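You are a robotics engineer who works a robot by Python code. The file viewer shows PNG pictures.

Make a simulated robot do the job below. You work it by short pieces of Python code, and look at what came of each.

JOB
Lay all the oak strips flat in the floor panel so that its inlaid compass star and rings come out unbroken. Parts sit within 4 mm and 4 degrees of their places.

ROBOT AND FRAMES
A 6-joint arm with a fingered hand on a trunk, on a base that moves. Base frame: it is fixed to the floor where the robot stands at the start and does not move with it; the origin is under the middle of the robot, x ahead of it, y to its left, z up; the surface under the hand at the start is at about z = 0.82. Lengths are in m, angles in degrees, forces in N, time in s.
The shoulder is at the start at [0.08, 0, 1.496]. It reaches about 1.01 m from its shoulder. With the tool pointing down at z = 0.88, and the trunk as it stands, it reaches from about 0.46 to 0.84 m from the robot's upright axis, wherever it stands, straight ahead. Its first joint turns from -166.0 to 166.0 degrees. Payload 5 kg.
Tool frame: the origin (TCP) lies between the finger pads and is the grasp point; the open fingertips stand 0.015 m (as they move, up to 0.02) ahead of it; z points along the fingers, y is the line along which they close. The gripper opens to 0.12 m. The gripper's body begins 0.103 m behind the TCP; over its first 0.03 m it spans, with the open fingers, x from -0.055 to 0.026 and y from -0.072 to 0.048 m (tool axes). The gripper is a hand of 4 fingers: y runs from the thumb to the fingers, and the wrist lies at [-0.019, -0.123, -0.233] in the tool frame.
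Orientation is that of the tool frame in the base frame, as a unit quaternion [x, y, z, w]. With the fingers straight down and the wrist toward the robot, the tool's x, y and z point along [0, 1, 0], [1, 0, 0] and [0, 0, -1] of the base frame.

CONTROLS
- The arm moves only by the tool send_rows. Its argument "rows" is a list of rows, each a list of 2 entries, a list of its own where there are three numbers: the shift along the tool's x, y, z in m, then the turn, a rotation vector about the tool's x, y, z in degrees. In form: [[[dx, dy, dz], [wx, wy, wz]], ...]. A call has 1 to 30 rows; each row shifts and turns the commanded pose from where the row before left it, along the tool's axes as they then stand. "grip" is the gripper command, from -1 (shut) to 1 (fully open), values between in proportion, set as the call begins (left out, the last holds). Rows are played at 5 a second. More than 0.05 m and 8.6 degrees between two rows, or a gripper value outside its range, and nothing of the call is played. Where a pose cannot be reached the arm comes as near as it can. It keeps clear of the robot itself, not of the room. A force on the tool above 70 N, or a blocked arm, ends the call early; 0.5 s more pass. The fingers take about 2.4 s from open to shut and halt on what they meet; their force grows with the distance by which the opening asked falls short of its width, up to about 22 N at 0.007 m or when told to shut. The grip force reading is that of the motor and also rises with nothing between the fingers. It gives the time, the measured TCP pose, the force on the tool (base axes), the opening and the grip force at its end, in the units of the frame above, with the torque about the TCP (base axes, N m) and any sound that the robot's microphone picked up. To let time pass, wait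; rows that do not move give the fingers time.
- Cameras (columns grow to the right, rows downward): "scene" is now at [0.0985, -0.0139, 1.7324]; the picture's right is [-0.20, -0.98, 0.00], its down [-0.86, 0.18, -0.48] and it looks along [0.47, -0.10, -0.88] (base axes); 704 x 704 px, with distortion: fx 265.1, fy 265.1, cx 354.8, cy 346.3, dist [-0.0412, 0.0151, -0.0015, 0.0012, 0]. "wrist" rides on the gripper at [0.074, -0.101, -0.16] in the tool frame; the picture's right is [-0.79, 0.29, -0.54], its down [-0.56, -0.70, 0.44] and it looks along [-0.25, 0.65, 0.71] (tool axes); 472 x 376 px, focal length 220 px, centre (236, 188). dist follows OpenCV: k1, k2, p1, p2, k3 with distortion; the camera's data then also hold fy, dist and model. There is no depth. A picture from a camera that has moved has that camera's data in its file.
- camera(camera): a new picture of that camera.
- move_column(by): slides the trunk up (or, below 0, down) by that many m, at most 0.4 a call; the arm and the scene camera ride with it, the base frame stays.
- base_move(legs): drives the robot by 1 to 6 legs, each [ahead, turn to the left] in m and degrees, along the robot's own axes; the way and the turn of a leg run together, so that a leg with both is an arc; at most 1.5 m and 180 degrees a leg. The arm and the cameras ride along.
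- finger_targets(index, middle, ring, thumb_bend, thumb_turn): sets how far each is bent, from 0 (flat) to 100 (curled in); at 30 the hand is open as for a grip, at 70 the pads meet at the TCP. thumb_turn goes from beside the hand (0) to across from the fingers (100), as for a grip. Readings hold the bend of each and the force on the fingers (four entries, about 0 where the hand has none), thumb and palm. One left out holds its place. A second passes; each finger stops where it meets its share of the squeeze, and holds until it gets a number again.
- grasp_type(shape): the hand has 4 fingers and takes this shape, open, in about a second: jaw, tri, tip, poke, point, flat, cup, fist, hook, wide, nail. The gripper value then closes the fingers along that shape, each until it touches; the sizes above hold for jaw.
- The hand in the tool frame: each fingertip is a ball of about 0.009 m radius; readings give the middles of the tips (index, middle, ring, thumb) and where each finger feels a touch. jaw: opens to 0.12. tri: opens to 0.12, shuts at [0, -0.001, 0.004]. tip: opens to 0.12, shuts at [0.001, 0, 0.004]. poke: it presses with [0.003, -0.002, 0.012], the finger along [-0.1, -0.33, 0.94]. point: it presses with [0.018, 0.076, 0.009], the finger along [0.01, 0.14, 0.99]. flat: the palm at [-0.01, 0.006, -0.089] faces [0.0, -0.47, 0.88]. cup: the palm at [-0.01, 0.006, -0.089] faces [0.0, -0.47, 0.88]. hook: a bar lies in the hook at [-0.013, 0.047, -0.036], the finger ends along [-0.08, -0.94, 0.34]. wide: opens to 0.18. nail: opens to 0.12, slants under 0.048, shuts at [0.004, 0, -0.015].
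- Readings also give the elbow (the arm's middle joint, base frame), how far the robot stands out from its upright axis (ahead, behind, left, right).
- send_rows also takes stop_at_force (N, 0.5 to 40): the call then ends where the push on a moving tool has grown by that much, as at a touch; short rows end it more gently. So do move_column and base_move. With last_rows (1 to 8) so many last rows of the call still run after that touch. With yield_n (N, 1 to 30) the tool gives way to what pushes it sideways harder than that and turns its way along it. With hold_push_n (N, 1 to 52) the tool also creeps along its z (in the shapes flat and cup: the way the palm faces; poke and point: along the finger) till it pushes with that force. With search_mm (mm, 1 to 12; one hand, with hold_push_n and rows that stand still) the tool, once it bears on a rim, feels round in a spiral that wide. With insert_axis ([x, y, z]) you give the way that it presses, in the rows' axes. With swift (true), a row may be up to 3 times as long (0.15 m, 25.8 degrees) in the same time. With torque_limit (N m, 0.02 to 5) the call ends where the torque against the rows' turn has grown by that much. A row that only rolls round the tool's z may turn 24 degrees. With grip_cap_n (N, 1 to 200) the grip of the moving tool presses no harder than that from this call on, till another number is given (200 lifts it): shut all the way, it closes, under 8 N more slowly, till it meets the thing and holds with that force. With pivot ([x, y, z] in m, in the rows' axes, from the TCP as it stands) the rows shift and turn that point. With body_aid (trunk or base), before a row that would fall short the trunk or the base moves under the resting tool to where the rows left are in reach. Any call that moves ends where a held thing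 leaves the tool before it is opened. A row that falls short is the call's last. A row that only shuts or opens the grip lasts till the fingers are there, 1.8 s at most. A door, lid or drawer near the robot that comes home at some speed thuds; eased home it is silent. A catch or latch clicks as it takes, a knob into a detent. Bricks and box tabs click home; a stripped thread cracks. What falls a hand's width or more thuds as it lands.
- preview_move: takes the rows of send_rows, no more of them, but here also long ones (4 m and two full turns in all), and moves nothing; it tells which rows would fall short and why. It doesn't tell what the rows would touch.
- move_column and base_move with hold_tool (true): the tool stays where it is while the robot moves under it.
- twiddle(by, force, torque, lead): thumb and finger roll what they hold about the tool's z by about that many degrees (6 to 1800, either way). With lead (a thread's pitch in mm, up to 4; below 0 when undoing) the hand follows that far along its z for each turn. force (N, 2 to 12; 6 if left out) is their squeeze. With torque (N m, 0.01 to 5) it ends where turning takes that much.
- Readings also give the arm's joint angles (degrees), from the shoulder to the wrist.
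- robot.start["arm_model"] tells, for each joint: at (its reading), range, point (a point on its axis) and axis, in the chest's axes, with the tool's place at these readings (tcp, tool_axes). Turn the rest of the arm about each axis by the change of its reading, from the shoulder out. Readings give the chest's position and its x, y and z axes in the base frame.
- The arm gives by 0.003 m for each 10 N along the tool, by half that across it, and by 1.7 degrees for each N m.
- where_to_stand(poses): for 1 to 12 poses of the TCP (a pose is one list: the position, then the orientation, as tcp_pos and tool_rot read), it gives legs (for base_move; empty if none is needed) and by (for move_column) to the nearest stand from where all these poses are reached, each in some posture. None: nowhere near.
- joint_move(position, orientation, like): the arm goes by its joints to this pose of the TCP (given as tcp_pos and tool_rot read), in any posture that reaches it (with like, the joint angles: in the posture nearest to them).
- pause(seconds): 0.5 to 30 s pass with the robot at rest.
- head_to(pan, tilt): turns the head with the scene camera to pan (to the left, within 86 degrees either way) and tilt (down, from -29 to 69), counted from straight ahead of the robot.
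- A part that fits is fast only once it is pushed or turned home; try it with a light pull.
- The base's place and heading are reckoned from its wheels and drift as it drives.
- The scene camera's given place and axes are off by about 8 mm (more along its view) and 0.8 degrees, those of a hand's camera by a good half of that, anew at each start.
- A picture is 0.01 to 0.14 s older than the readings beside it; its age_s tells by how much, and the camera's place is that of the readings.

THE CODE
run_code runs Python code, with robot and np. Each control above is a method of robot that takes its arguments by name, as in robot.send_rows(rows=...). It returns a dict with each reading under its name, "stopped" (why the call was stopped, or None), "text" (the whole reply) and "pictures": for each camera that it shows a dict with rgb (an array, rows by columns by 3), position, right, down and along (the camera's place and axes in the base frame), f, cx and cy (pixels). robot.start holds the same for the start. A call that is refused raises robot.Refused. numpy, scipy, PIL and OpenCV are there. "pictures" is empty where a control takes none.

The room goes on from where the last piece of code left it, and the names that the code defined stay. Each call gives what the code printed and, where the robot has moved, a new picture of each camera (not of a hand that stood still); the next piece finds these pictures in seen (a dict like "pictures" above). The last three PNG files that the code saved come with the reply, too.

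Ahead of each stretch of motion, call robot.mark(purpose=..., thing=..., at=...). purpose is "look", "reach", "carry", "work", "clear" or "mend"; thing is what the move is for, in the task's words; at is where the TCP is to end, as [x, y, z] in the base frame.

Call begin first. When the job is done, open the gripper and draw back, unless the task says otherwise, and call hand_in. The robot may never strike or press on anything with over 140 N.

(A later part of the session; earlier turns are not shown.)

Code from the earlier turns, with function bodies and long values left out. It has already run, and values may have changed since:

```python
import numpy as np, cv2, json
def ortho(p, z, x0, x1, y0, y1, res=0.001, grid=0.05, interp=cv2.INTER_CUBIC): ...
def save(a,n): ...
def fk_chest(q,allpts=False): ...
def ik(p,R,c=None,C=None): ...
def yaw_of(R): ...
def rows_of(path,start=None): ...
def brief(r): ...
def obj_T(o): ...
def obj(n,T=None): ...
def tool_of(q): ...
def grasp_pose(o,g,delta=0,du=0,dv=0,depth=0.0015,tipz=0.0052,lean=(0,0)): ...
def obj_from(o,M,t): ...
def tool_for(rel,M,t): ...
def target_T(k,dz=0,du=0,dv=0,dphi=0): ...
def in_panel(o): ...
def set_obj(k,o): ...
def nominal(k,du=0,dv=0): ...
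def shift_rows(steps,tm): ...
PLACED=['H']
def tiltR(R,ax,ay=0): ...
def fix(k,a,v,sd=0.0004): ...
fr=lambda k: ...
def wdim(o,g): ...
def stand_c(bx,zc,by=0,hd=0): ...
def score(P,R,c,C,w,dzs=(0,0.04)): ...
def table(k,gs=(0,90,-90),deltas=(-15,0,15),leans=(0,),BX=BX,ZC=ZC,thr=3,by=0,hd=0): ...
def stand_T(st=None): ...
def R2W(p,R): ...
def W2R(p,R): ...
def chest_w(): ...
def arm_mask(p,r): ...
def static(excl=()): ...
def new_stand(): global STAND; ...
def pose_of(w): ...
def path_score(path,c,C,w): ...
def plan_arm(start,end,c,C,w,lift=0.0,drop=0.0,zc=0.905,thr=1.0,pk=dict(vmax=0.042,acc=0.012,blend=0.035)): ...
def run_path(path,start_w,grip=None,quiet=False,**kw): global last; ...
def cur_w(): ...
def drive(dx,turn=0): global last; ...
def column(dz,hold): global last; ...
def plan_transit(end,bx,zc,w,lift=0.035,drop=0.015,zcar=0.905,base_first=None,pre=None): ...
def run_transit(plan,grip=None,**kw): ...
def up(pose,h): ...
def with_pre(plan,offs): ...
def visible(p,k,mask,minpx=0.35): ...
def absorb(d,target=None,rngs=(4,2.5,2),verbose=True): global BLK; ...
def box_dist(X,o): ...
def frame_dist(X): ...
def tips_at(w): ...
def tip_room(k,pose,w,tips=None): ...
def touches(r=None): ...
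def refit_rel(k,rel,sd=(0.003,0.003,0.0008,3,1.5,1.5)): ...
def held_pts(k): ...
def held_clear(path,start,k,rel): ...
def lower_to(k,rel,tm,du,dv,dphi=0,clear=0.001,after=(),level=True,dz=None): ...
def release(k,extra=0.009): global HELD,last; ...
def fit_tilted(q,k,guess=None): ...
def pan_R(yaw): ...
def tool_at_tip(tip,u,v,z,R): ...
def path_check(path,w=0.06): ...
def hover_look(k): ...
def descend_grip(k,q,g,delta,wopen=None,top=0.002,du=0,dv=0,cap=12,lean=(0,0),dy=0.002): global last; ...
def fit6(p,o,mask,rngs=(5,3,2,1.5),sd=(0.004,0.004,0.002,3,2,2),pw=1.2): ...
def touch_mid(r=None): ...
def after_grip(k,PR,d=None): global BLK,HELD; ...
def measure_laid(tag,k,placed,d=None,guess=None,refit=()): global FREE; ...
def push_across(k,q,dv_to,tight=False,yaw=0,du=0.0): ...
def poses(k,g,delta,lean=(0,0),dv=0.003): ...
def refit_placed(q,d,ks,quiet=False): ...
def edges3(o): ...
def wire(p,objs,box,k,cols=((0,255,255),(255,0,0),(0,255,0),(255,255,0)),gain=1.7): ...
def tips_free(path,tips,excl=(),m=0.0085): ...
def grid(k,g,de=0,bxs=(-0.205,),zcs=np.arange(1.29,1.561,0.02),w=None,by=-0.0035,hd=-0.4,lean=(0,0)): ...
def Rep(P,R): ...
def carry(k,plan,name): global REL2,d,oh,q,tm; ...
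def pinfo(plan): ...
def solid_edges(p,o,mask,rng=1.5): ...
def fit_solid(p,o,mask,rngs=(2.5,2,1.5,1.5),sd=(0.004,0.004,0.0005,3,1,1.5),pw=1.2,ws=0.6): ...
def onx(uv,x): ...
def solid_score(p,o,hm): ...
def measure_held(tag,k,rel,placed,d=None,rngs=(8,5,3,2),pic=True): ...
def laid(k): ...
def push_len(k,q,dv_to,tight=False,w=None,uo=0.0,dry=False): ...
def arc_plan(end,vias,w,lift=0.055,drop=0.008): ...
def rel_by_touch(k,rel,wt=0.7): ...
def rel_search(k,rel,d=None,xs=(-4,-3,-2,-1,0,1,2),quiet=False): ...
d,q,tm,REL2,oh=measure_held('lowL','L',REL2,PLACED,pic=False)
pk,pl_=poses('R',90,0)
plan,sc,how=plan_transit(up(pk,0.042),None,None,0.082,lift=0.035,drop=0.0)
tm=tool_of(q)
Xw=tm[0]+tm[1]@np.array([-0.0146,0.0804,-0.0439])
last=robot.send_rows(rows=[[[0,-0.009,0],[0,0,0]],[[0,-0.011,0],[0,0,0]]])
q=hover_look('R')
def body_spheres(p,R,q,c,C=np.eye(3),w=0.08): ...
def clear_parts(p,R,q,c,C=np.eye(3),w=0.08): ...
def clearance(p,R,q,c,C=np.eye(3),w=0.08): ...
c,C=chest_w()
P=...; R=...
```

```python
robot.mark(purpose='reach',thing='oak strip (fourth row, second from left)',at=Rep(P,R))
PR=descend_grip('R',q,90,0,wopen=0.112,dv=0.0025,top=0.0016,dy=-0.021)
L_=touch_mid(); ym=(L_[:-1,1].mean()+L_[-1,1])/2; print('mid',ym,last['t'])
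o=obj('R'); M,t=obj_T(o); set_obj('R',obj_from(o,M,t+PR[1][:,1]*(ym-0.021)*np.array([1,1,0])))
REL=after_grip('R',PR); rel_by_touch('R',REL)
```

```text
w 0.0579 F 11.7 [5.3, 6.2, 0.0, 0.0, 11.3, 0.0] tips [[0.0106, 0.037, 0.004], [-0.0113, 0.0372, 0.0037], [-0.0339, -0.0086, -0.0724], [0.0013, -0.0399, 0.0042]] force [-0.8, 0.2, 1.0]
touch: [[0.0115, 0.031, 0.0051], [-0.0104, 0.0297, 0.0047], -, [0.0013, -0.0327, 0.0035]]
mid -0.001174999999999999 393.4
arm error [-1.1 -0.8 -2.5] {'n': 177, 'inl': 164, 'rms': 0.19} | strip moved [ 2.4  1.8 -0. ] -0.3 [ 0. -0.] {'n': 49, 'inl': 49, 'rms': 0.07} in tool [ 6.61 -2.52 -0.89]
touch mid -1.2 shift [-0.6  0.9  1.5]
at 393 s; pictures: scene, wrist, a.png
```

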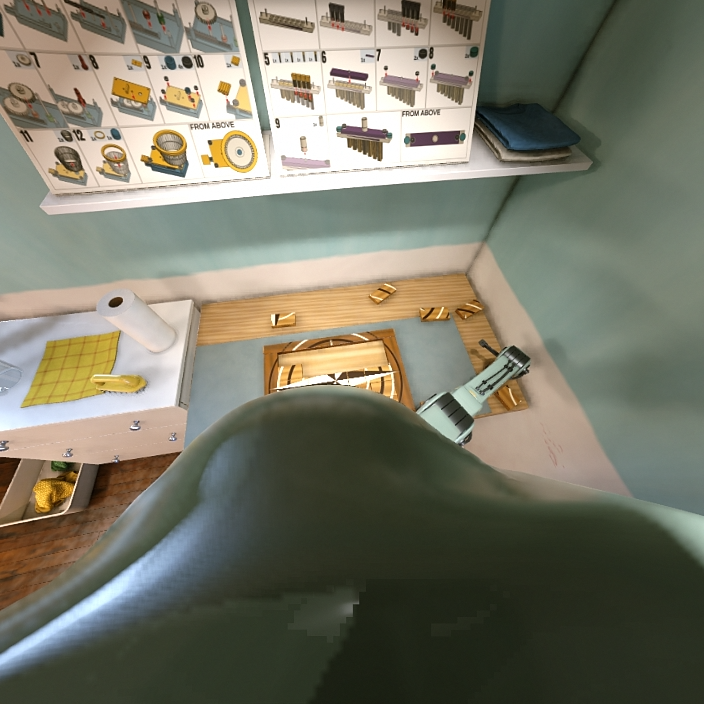

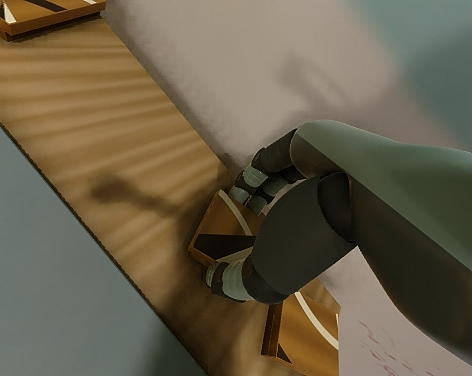

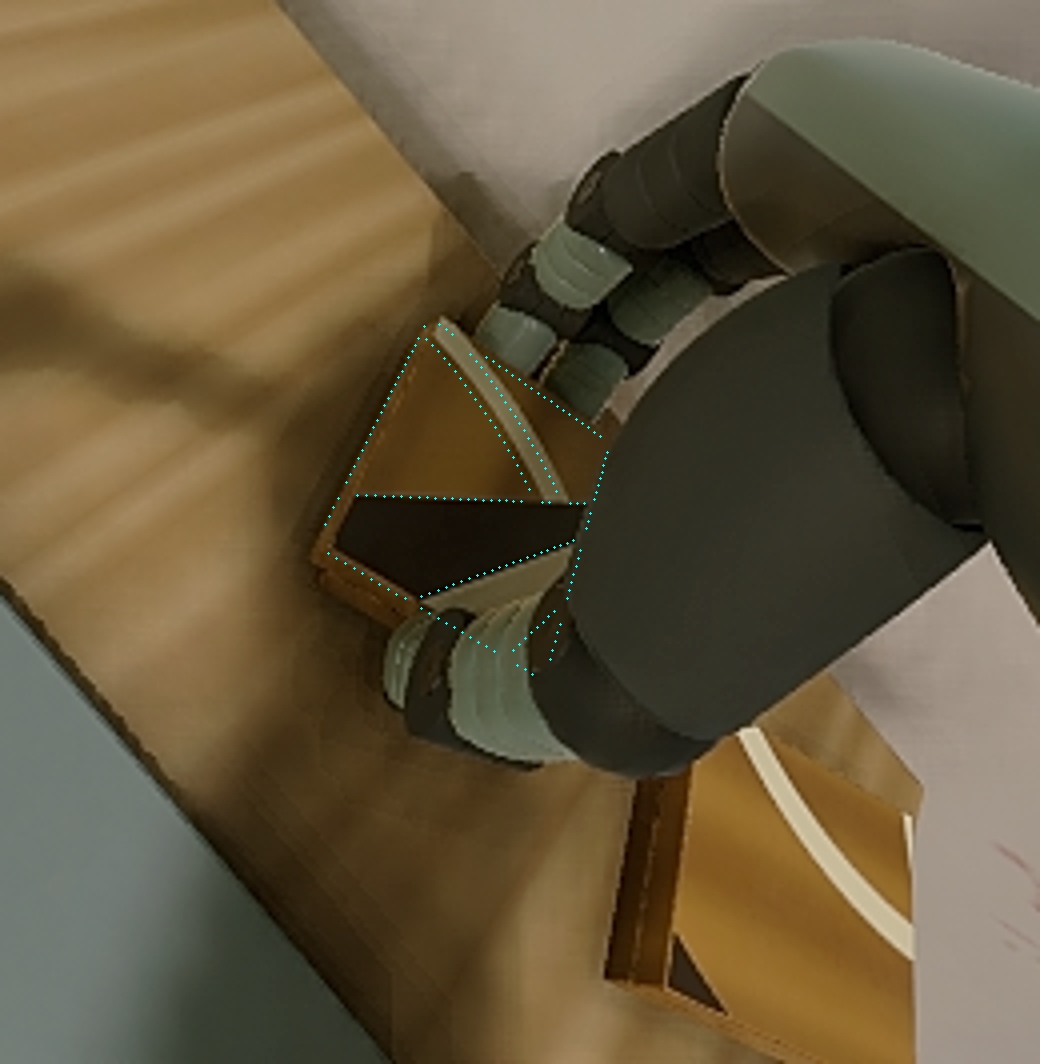

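```python
REL=rel_search('R',REL,xs=(-5,-4,-3,-2,-1,0))
end=tool_for(REL,*target_T('R',0.029,0.002,0.002))
plan,sc,how=plan_transit(end,None,None,0.06,lift=0.06,drop=0.01); hc=held_clear(plan[0][1],plan[0][2],'R',REL); print(sc,how,len(plan[0][1]),hc)
```

```text
-5 {'n': 22, 'inl': 8, 'rms': 1.61} 10 [ 1.83 -1.34 -0.94] -161.6
-4 {'n': 29, 'inl': 28, 'rms': 0.46} 2 [ 3.06 -1.3  -0.92] -162.0
-3 {'n': 29, 'inl': 29, 'rms': 0.18} 10 [ 3.75 -1.3  -0.97] -161.3
-2 {'n': 29, 'inl': 26, 'rms': 0.23} 31 [ 4.47 -1.41 -0.97] -160.9
-1 {'n': 50, 'inl': 40, 'rms': 0.85} 8 [ 6.03 -1.81 -0.74] -160.6
0 {'n': 49, 'inl': 41, 'rms': 0.37} 13 [ 6.52 -1.92 -0.79] -160.4
8.488072177963772 (0, 0, 0.5) 25 [34. 34. 38. 56. 69. 84. 81. 73. 72. 78. 51. 25. 21. 21. 21. 21. 21. 21. 21. 21. 21. 21. 21. 17. 12.]
at 393 s; pictures: b.png
```

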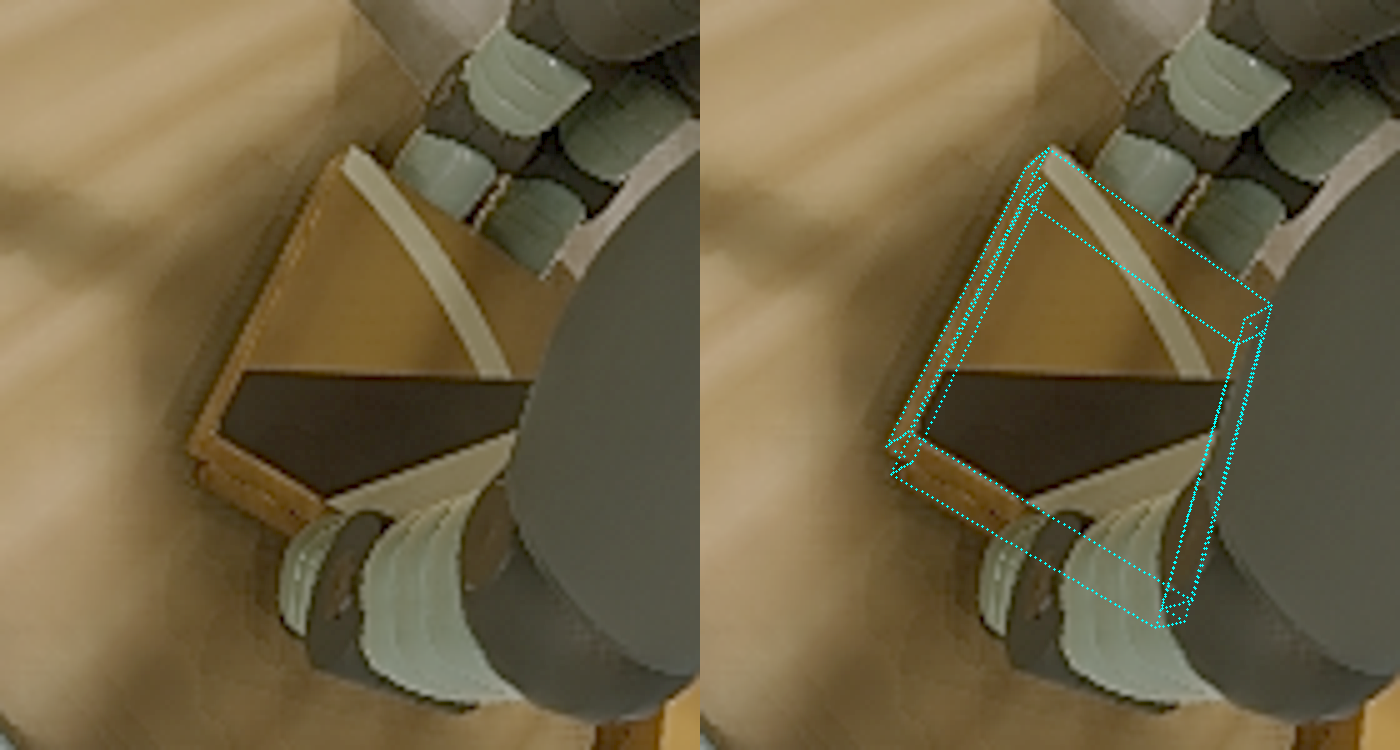

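```python
carry('R',plan,'oak strip (fourth row, second from left)'); print(touches())
```

```text
{'t': 398.8, 'stopped': None, 'tcp_pos': [0.3881, 0.046, 0.8879], 'wrist_force': [0.8, 0.2, -0.8], 'gripper_width': 0.0577, 'grasp_force': 12.2, 'joint angles': [8.9, 10.4, 0.0, 88.6, 37.4, -102.1, -91.3], 'robot x, y, heading': [-0.1264, -0.0015, -0.3], 'chest position': [-0.121, -0.004, 1.4986]} yaw 89.20
    ['touch: [[0.011, 0.031, 0.0041], [-0.0108, 0.031, 0.005], -, [0.001, -0.0326, 0.0033]]', "joints allow a turn about the tool's z of: [180.0, -30.0]"]
hovR cam [ 2.01  0.16 -0.42 -0.09  0.05  0.02] {'n': 2074, 'inl': 1885, 'rms': 0.32} | held {'n': 97, 'inl': 92, 'rms': 0.16} sep 0.0 [50. 49.] 
   in tool [ 4.31 -1.25 -0.98] off place (du dv dz dphi tu tv) [ 1.81  3.49 27.39  0.1  -0.07 -0.03]
    Q [-0.13 -0.56  0.09] -> [-0.09 -0.59  0.1 ] {'n': 328, 'inl': 290, 'rms': 0.22}
    G [-0.47 -0.94 -0.02] -> [-0.3  -1.53  0.19] {'n': 198, 'inl': 165, 'rms': 0.23}
    F [-0.72 -1.13  0.2 ] -> [-1.11 -1.22  0.05] {'n': 278, 'inl': 269, 'rms': 0.32}
    A [-0.07 -1.48  0.01] -> [-0.14 -1.54 -0.03] {'n': 300, 'inl': 282, 'rms': 0.3}
    D [-0.59 -1.47  0.05] -> [-0.46 -1.46  0.11] {'n': 309, 'inl': 277, 'rms': 0.23}
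    L [-0.6 -2.2  0. ] -> [-0.59 -2.94 -0.17] {'n': 92, 'inl': 87, 'rms': 0.18}
touch: [[0.011, 0.031, 0.0041], [-0.0108, 0.031, 0.005], -, [0.001, -0.0326, 0.0033]]
at 399 s; pictures: scene, wrist, b.png, a.png
```

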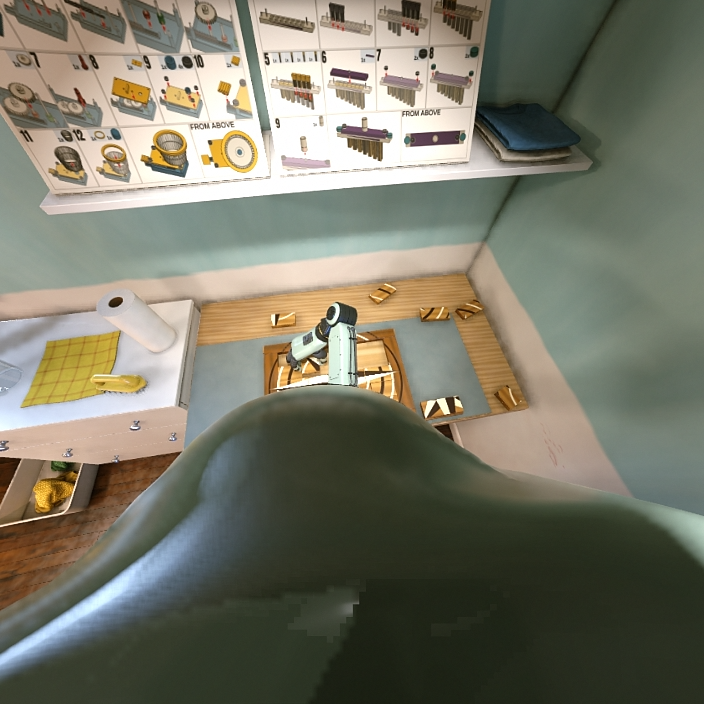

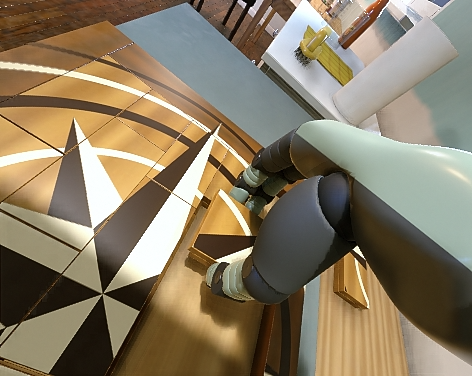

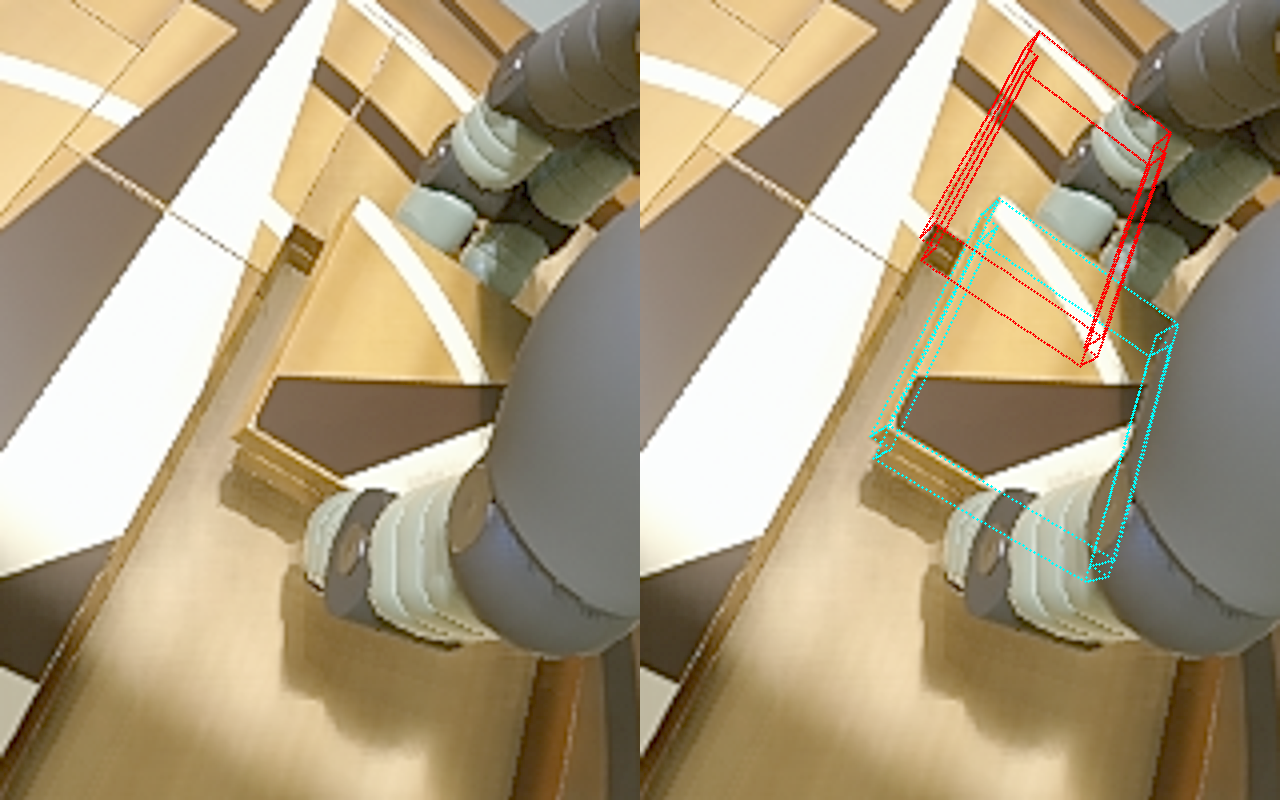

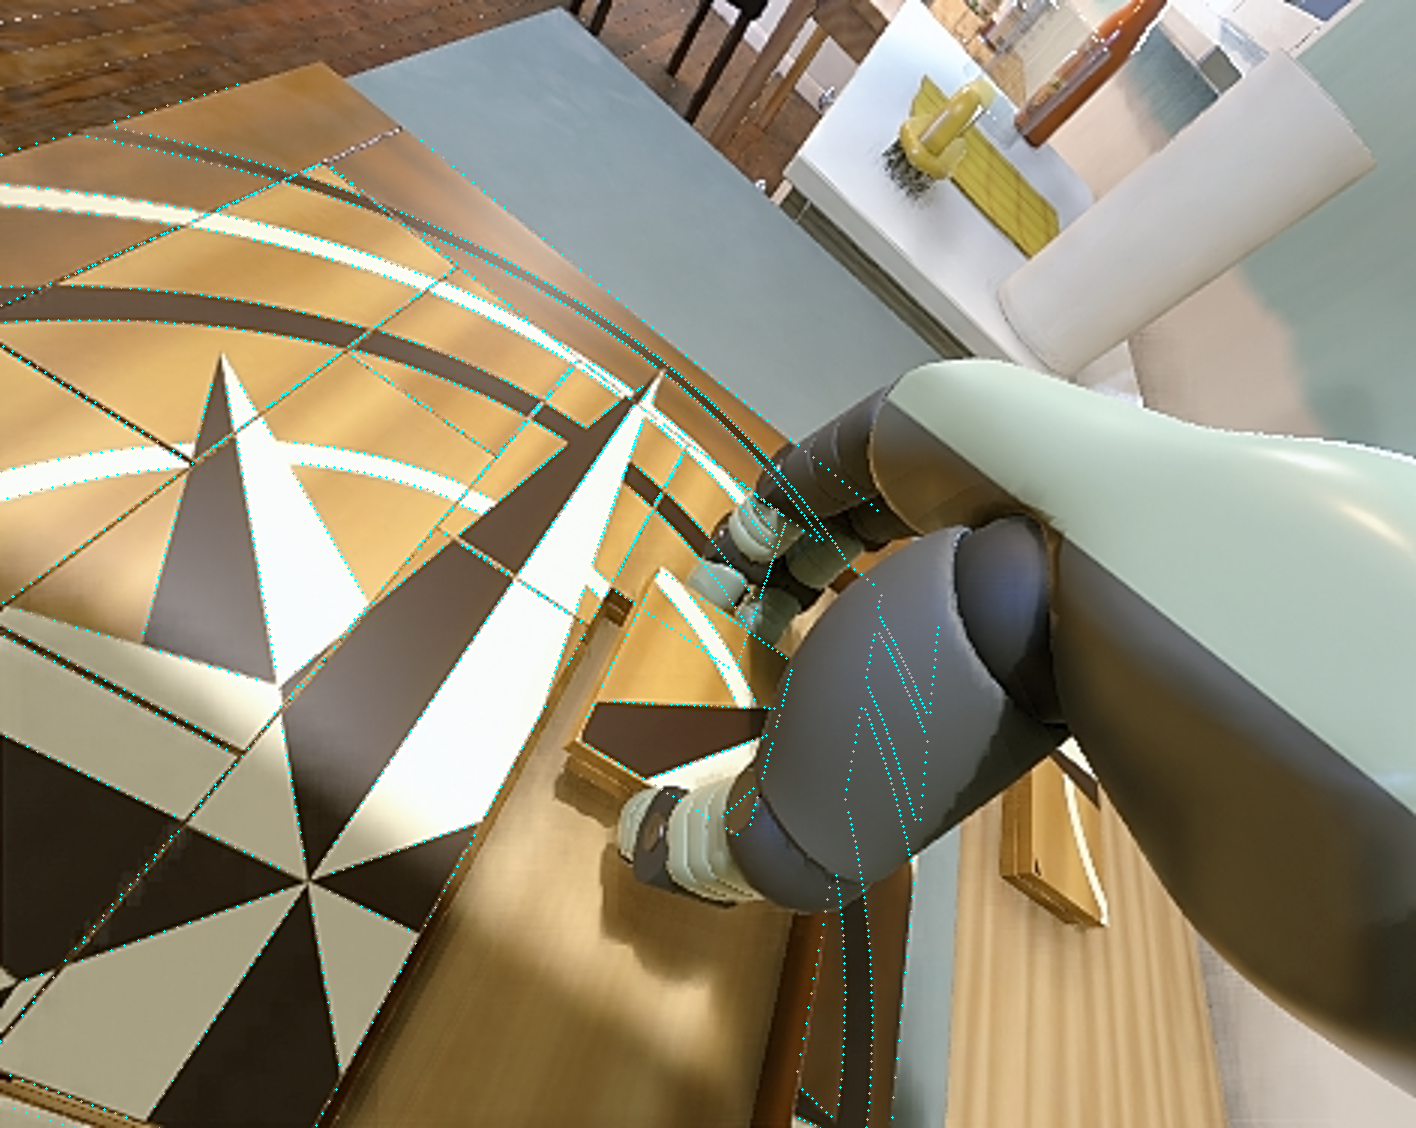

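```python
set_obj('L',nominal('L',-0.0006,-0.0023))
lower_to('R',REL2,tm,0.0012,0.0014,after=[(-0.0012,0,0),(-0.0009,0,0),(-0.0005,0,0)],level=False,clear=0.0)
d,q,tm,REL2,oh=measure_held('lowR','R',REL2,PLACED,pic=False)
g=in_panel(oh)
if g[0]<1.0 and g[1]>0.3 and g[2]<16.8: q=release('R')
```

```text
{'t': 400.5, 'stopped': None, 'tcp_pos': [0.3869, 0.0485, 0.8778], 'wrist_force': [-0.3, 0.2, -0.8], 'gripper_width': 0.0578, 'grasp_force': 12.0, 'joint angles': [8.7, 10.0, 0.0, 87.4, 37.3, -100.6, -92.1], 'robot x, y, heading': [-0.1264, -0.0015, -0.3], 'chest position': [-0.1212, -0.0039, 1.4986]} yaw 89.20
    ['touch: [[0.0107, 0.0304, 0.0041], [-0.0106, 0.0321, 0.005], -, [0.0008, -0.0327, 0.0029]]', "joints allow a turn about the tool's z of: [190.0, -30.0]"]
aim dz 15.7 touch: [[0.0107, 0.0304, 0.0041], [-0.0106, 0.0321, 0.005], -, [0.0008, -0.0327, 0.0029]] [5.0, 6.3, 0.0, 0.0, 11.2, 0.0]
lowR cam [ 1.07  1.37 -0.5  -0.09 -0.05  0.03] {'n': 2030, 'inl': 1851, 'rms': 0.26} | held {'n': 92, 'inl': 87, 'rms': 0.16} sep 0.0 [50. 48.] 
   in tool [ 4.29 -1.26 -0.96] off place (du dv dz dphi tu tv) [-0.14  1.52 17.22  0.02 -0.11 -0.12]
at 401 s; pictures: scene, wrist
```

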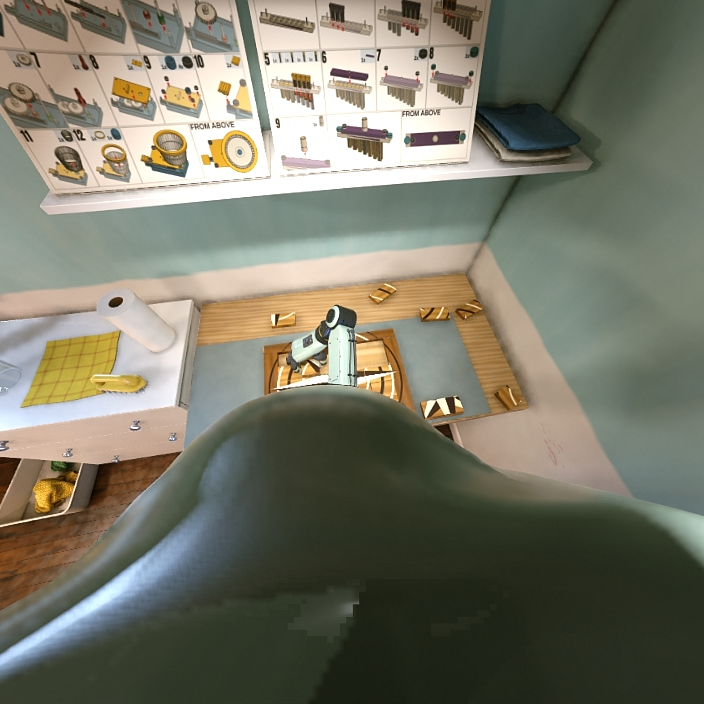

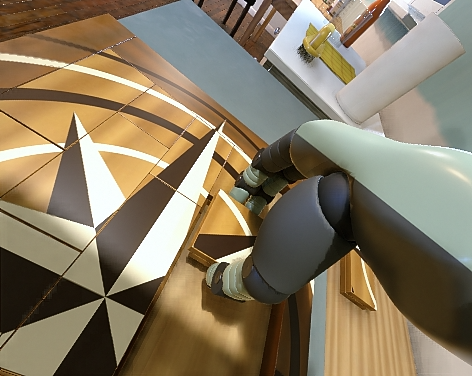

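```python
last=robot.send_rows(rows=shift_rows([(0,0,-0.0014),(0,0,-0.001)],tm),stop_at_force=2.5); brief(last)
d,q,tm,REL2,oh=measure_held('lowR','R',REL2,PLACED,pic=False)
g=in_panel(oh)
if g[1]>0.3 and g[2]<16.8: q=release('R')
```

```text
{'t': 401.4, 'stopped': None, 'tcp_pos': [0.3874, 0.0486, 0.875], 'wrist_force': [0.3, -0.4, -0.5], 'gripper_width': 0.0569, 'grasp_force': 12.0, 'joint angles': [8.7, 10.0, 0.0, 87.1, 37.3, -100.4, -92.3], 'robot x, y, heading': [-0.1264, -0.0015, -0.3], 'chest position': [-0.1211, -0.0039, 1.4986]} yaw 89.20
    ['touch: [[0.0111, 0.0308, 0.0046], [-0.0123, 0.0309, 0.0063], -, [-0.0003, -0.0329, 0.003]]', "joints allow a turn about the tool's z of: [190.0, -30.0]"]
lowR cam [ 1.16  0.45  0.46 -0.15 -0.02 -0.02] {'n': 2019, 'inl': 1832, 'rms': 0.28} | held {'n': 94, 'inl': 89, 'rms': 0.16} sep 0.0 [51. 52.] 
   in tool [ 4.26 -1.4  -0.93] off place (du dv dz dphi tu tv) [ 0.13  1.71 15.63  0.06 -0.19 -0.37]
w 0.0702 F 0.1 [0.0, 0.0, 0.1, 0.1, 0.1, 0.1] tips [[0.0111, 0.0437, 0.0047], [-0.0114, 0.0448, 0.0061], [-0.0334, -0.0082, -0.067], [-0.0009, -0.0447, 0.002]] force [0.6, 0.3, -0.2]
no touch
laidR130 R flat [ 0.58  4.75 -0.12] {'n': 134, 'inl': 133, 'rms': 0.25} | free [ 0.34  4.92 -0.63 -0.23  0.39  0.83] {'n': 136, 'inl': 131, 'rms': 0.16}
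   cam [ 1.18  0.43  0.4  -0.14 -0.01 -0.01] {'n': 2039, 'inl': 1842, 'rms': 0.27}
at 403 s; pictures: scene, wrist, a.png
```

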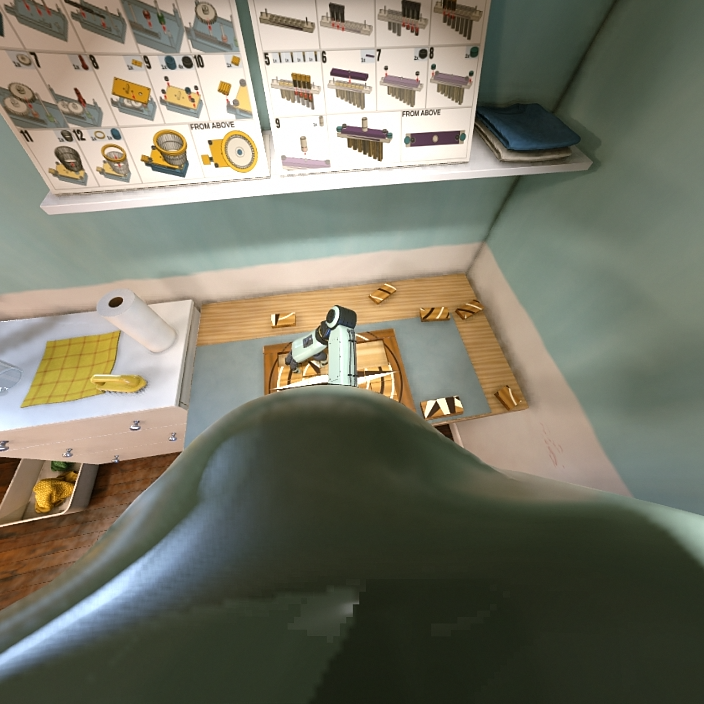

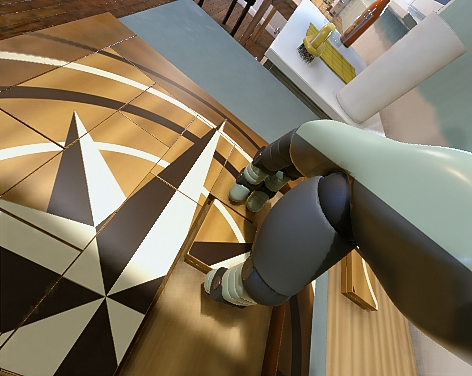

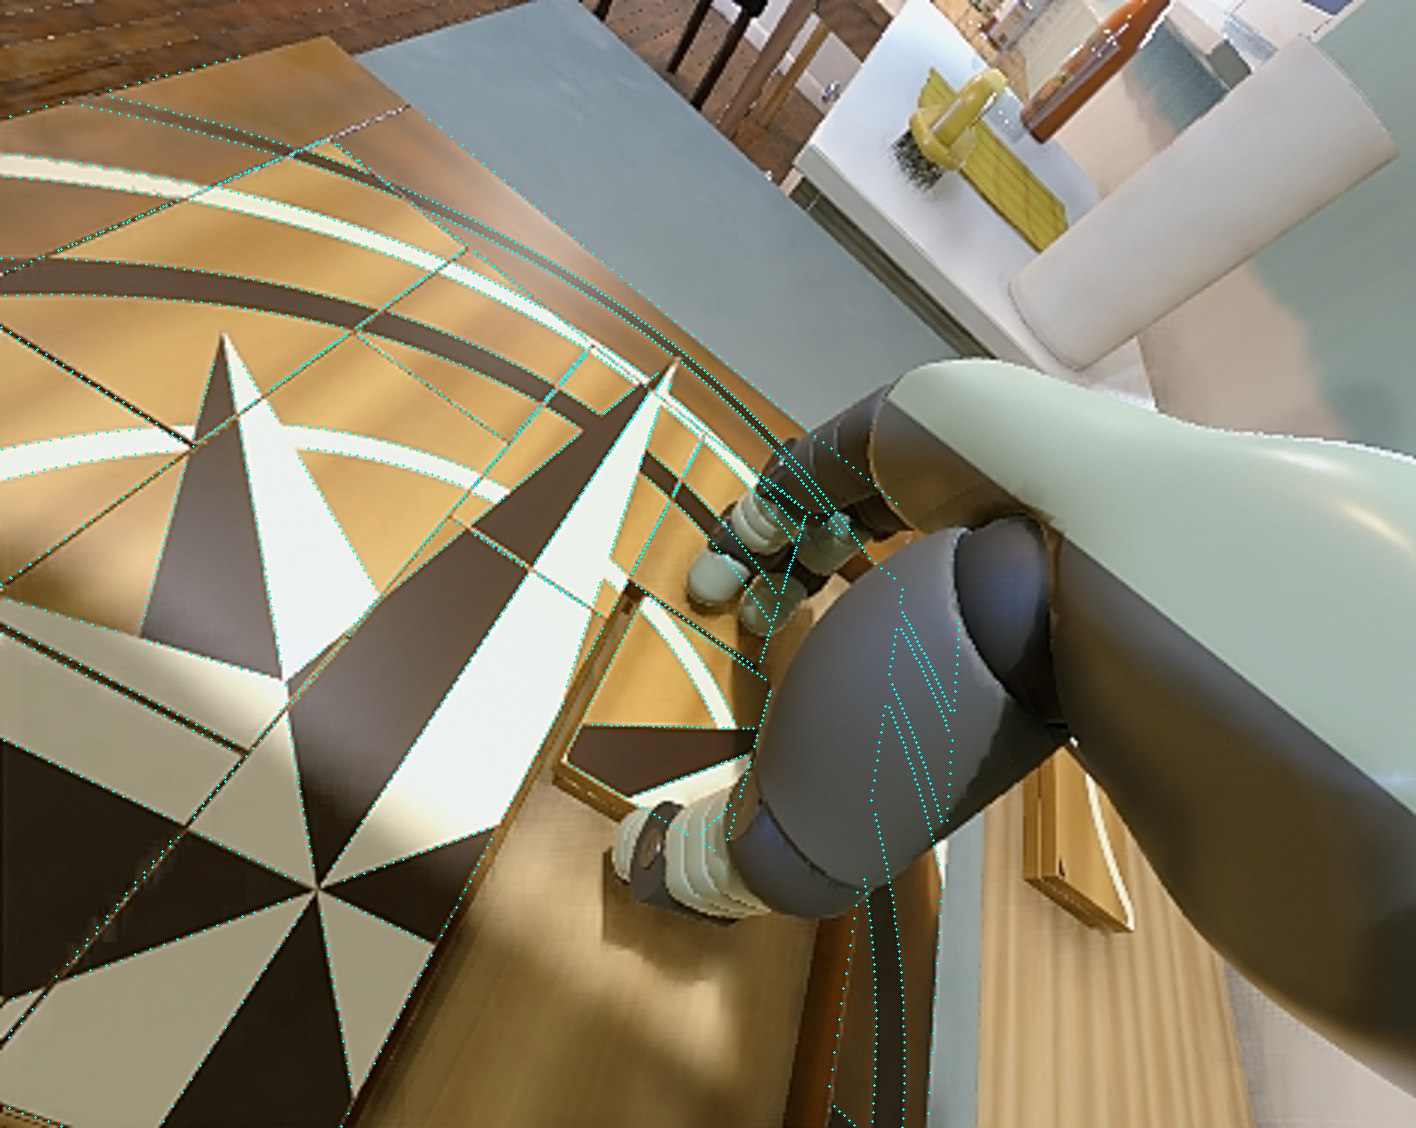

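```python
q=push_len('R',q,-0.002,True,w=0.078)
c,C=chest_w(); print(c)
zs=np.array([1.5,1.52,1.54,1.55,1.558])
grid('T',0,10,(-0.121,),zs); grid('T',0,14,(-0.121,),zs); grid('T',90,0,(-0.121,),zs,w=0.15)
```

```text
tips free [4.4 5.3 5.1 4.9 7.9 5.5 4.5] [22.4] arm 13.7
w 0.0774 F 0.0 [0.0, 0.1, 0.1, 0.1, 0.0, 0.0] tips [[0.0111, 0.0474, 0.0055], [-0.0107, 0.0481, 0.0036], [-0.0334, -0.0089, -0.0662], [-0.0005, -0.0494, 0.0025]] force [0.1, 0.3, -0.2]
befR R flat [ 0.67  4.74 -0.49] {'n': 189, 'inl': 185, 'rms': 0.23} | free [ 0.57  4.67 -0.22 -0.37 -0.08  0.7 ] {'n': 190, 'inl': 183, 'rms': 0.18}
   cam [ 1.97  1.09 -0.26 -0.13  0.06  0.04] {'n': 1927, 'inl': 1744, 'rms': 0.23}
{'t': 406.1, 'stopped': None, 'tcp_pos': [0.4245, -0.0013, 0.867], 'wrist_force': [2.1, 0.1, 0.4], 'gripper_width': 0.0775, 'grasp_force': 0.0, 'joint angles': [13.6, 16.9, 0.0, 76.4, 36.4, -100.0, -98.0], 'robot x, y, heading': [-0.1264, -0.0015, -0.3], 'chest position': [-0.1208, -0.0038, 1.4986]} yaw 88.51
    ['touch: [[0.0167, 0.0483, 0.0076], -, -, -]', "joints allow a turn about the tool's z of: [200.0, -50.0]"]
touch: [[0.0167, 0.0483, 0.0076], -, -, -] [2.4, 0.0, 0.1, 0.0, 0.1, 0.0]
pushR R flat [ 0.09 -2.28 -0.17] {'n': 171, 'inl': 166, 'rms': 0.28} | free [ 1.   -2.6   0.85 -0.56  1.12  0.44] {'n': 172, 'inl': 164, 'rms': 0.15}
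   cam [ 1.95  0.81  0.04 -0.07  0.01  0.06] {'n': 2135, 'inl': 1914, 'rms': 0.26}
tip [-81.8  90.6   1.3] -> edge offset -1.5
[-0.11947942 -0.00218732  1.4986    ]
T 0 10 yaws -171 9    zc    1.50    1.52    1.54    1.55    1.56
        bx -0.121        -3/ 15  -1/ 15   2/ 15   4/ 15   5/ 15
T 0 14 yaws -167 13    zc    1.50    1.52    1.54    1.55    1.56
        bx -0.121        -2/ 17   1/ 17   4/ 17   5/ 17   6/ 17
T 90 0 yaws -91 89    zc    1.50    1.52    1.54    1.55    1.56
        bx -0.121         9/  4   9/  7   9/ 10   9/ 11   9/ 12
at 406 s; pictures: scene, wrist, a.png
```

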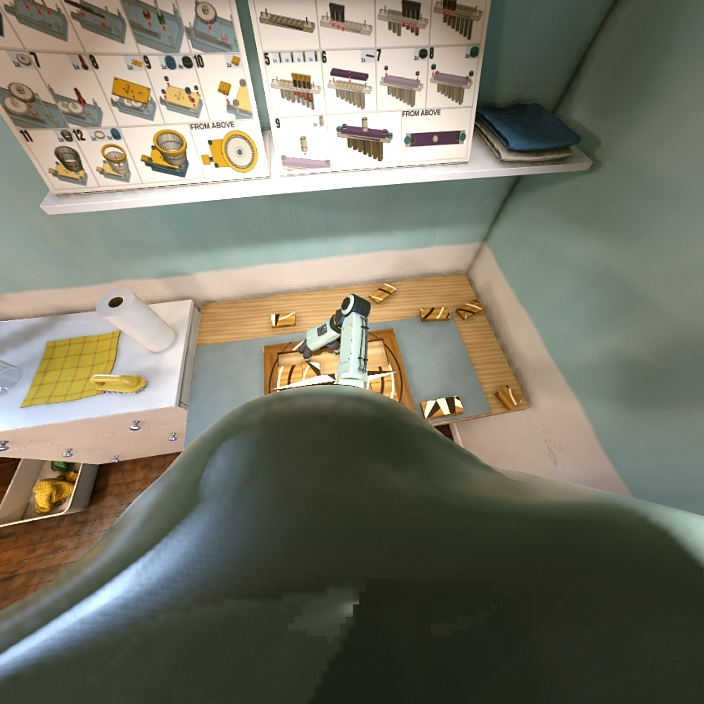

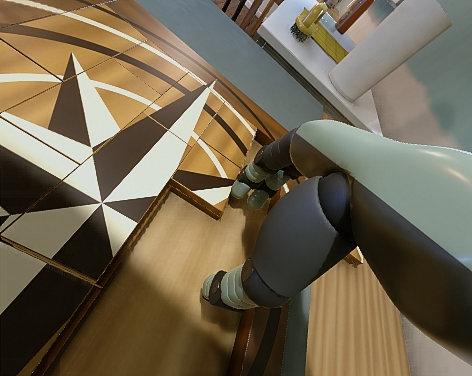

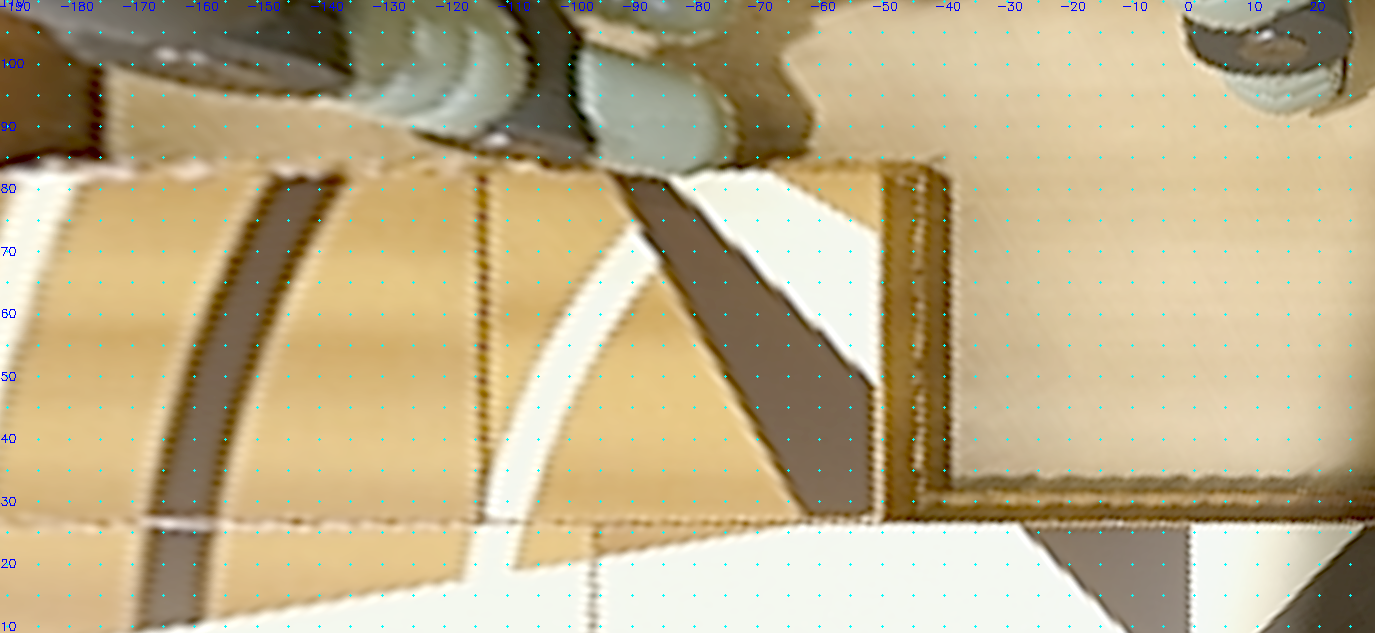

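```python
set_obj('R',nominal('R',0.0002,-0.0022))
pk,pl_=poses('T',0,12)
plan,sc,how=plan_transit(up(pk,0.035),None,1.556,0.078,lift=0.035,drop=0.0); print(sc,how,pinfo(plan))
print(np.array([np.r_[p,yaw_of(R)] for p,R in plan[0][1]])[::3].round(3))
print(ik(*pk,*stand_c(-0.121,1.556,-0.003,-0.1)), tip_room('T',pk,0.08))
pk2,_=poses('T',90,0); plan2,sc2,how2=plan_transit(up(pk2,0.04),None,1.535,0.15,lift=0.035,drop=0.0); print(sc2,how2,pinfo(plan2),tip_room('T',pk2,0.15))
```

```text
4.125668350883508 (0, 0, ('col', 'base'), (0, 0, 0.5), (0, 0, 0.75), array([0.426, 0.002, 0.905]), 89) [('arm', 4), ('col', 0.057), ('arm2', '')]
[[ 0.426  0.002  0.872 88.687]
 [ 0.426  0.002  0.905 88.687]]
[  45.18506309   13.12135107    0.           69.54918672  -30.83184303 -103.46037128  122.3715322 ] {'T': [4.0, 8.3, 11.3]}
2.6898593535550894 (1, 0, ('col', 'base'), (0.03, 0, 0.5), (0, 0, 0.5), array([ 0.167, -0.373,  0.894]), -91) [('arm', 27), ('col', 0.036), ('arm2', '')] {'T': [5.8, 5.8, 7.3], 'frame': [169.9, 169.8, 0.3]}
at 406 s; pictures: none, as the robot has not moved
```

```python
pk,pl_=poses('T',0,10)
robot.mark(purpose='reach',thing='oak strip (fourth row, third from left)',at=Rep(*pk))
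last=robot.send_rows(rows=shift_rows([(0,0.003,0.001)],tool_of(q)))
column(1.557-chest_w()[0][2],False)
plan,sc,how=plan_transit(up(pk,0.035),None,None,0.078,lift=0.0,drop=0.0); print(sc,how,pinfo(plan))
rows=rows_of(plan[0][1],plan[0][2]); rr=rows_of(plan[0][1][1::2]+([plan[0][1][-1]] if len(rows)%2 else []),plan[0][2])
print(robot.preview_move(rows=rr)['text'][-400:])
```

```text
{'t': 408.1, 'stopped': None, 'tcp_pos': [0.4244, -0.0014, 0.9269], 'wrist_force': [0.5, -0.7, 0.0], 'gripper_width': 0.0777, 'grasp_force': 0.0, 'joint angles': [13.6, 17.0, 0.0, 76.1, 36.3, -100.1, -98.1], 'robot x, y, heading': [-0.1264, -0.0015, -0.3], 'chest position': [-0.1205, -0.0035, 1.5569]} yaw 88.63
4.156825600673848 (0, 0, 0.75) [('arm', 36)]
every row is in reach
fingertips at the last pose, as now bent (base frame): [[0.118, -0.393, 0.882], [0.115, -0.371, 0.883], [0.168, -0.341, 0.953], [0.213, -0.368, 0.884]]
at 408 s; pictures: scene, wrist
```

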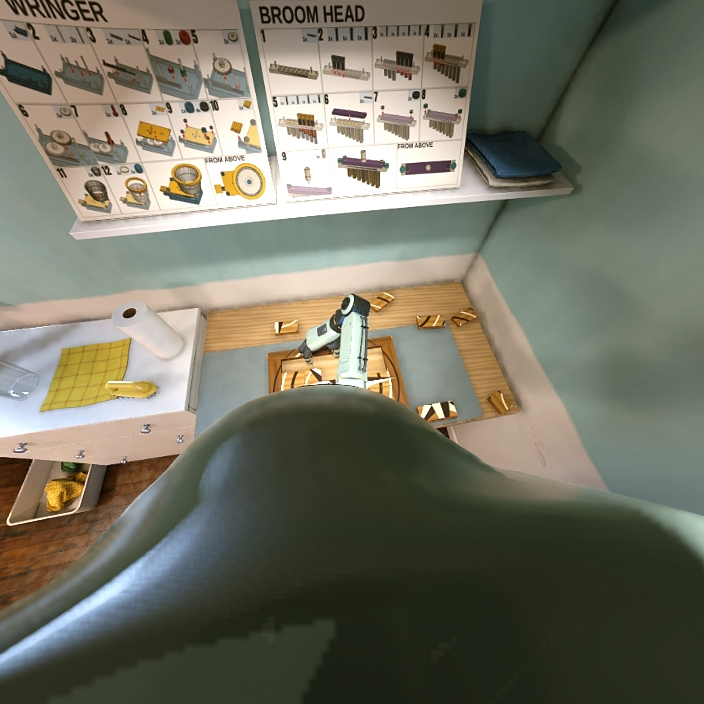

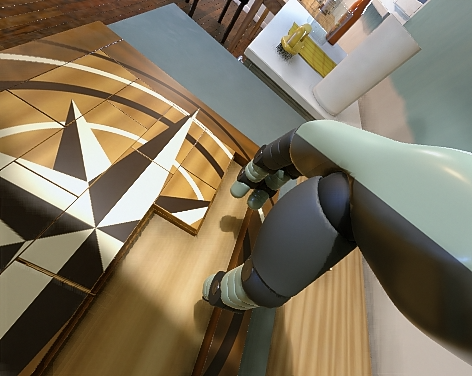

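```python
run_transit(plan)
q=hover_look('T'); print(tip_room('T',poses('T',0,10)[0],0.078,np.array(last['fingertips'])[[0,1,3]]))
```

```text
{'t': 416.0, 'stopped': None, 'tcp_pos': [0.1624, -0.3748, 0.8886], 'wrist_force': [0.0, 0.1, 0.3], 'gripper_width': 0.0779, 'grasp_force': 0.0, 'joint angles': [45.7, 12.3, 0.0, 76.5, -31.1, -109.5, 120.7], 'robot x, y, heading': [-0.1264, -0.0015, -0.3], 'chest position': [-0.1207, -0.0043, 1.5574]} yaw -171.72
    ["joints allow a turn about the tool's z of: [20.0, -260.0]"]
cam [-0.1  1.7 -0.7] {'T': (188, 0.34, [-0.5, -0.5, -0.0]), 'S': (78, 0.16, [-0.0, 0.1, 0.0]), 'PAN': (136, 0.6, '')}
('T',) x=0.1656 y=-0.3725 phi=178.5833 u0=-0.0496 u1=0.0869 v0=0.0290 v1=0.0852 dz=0.0000 tu=0.0000 tv=0.0003
{'T': [3.2, 7.9, 10.5]}
at 416 s; pictures: scene, wrist, a.png
```

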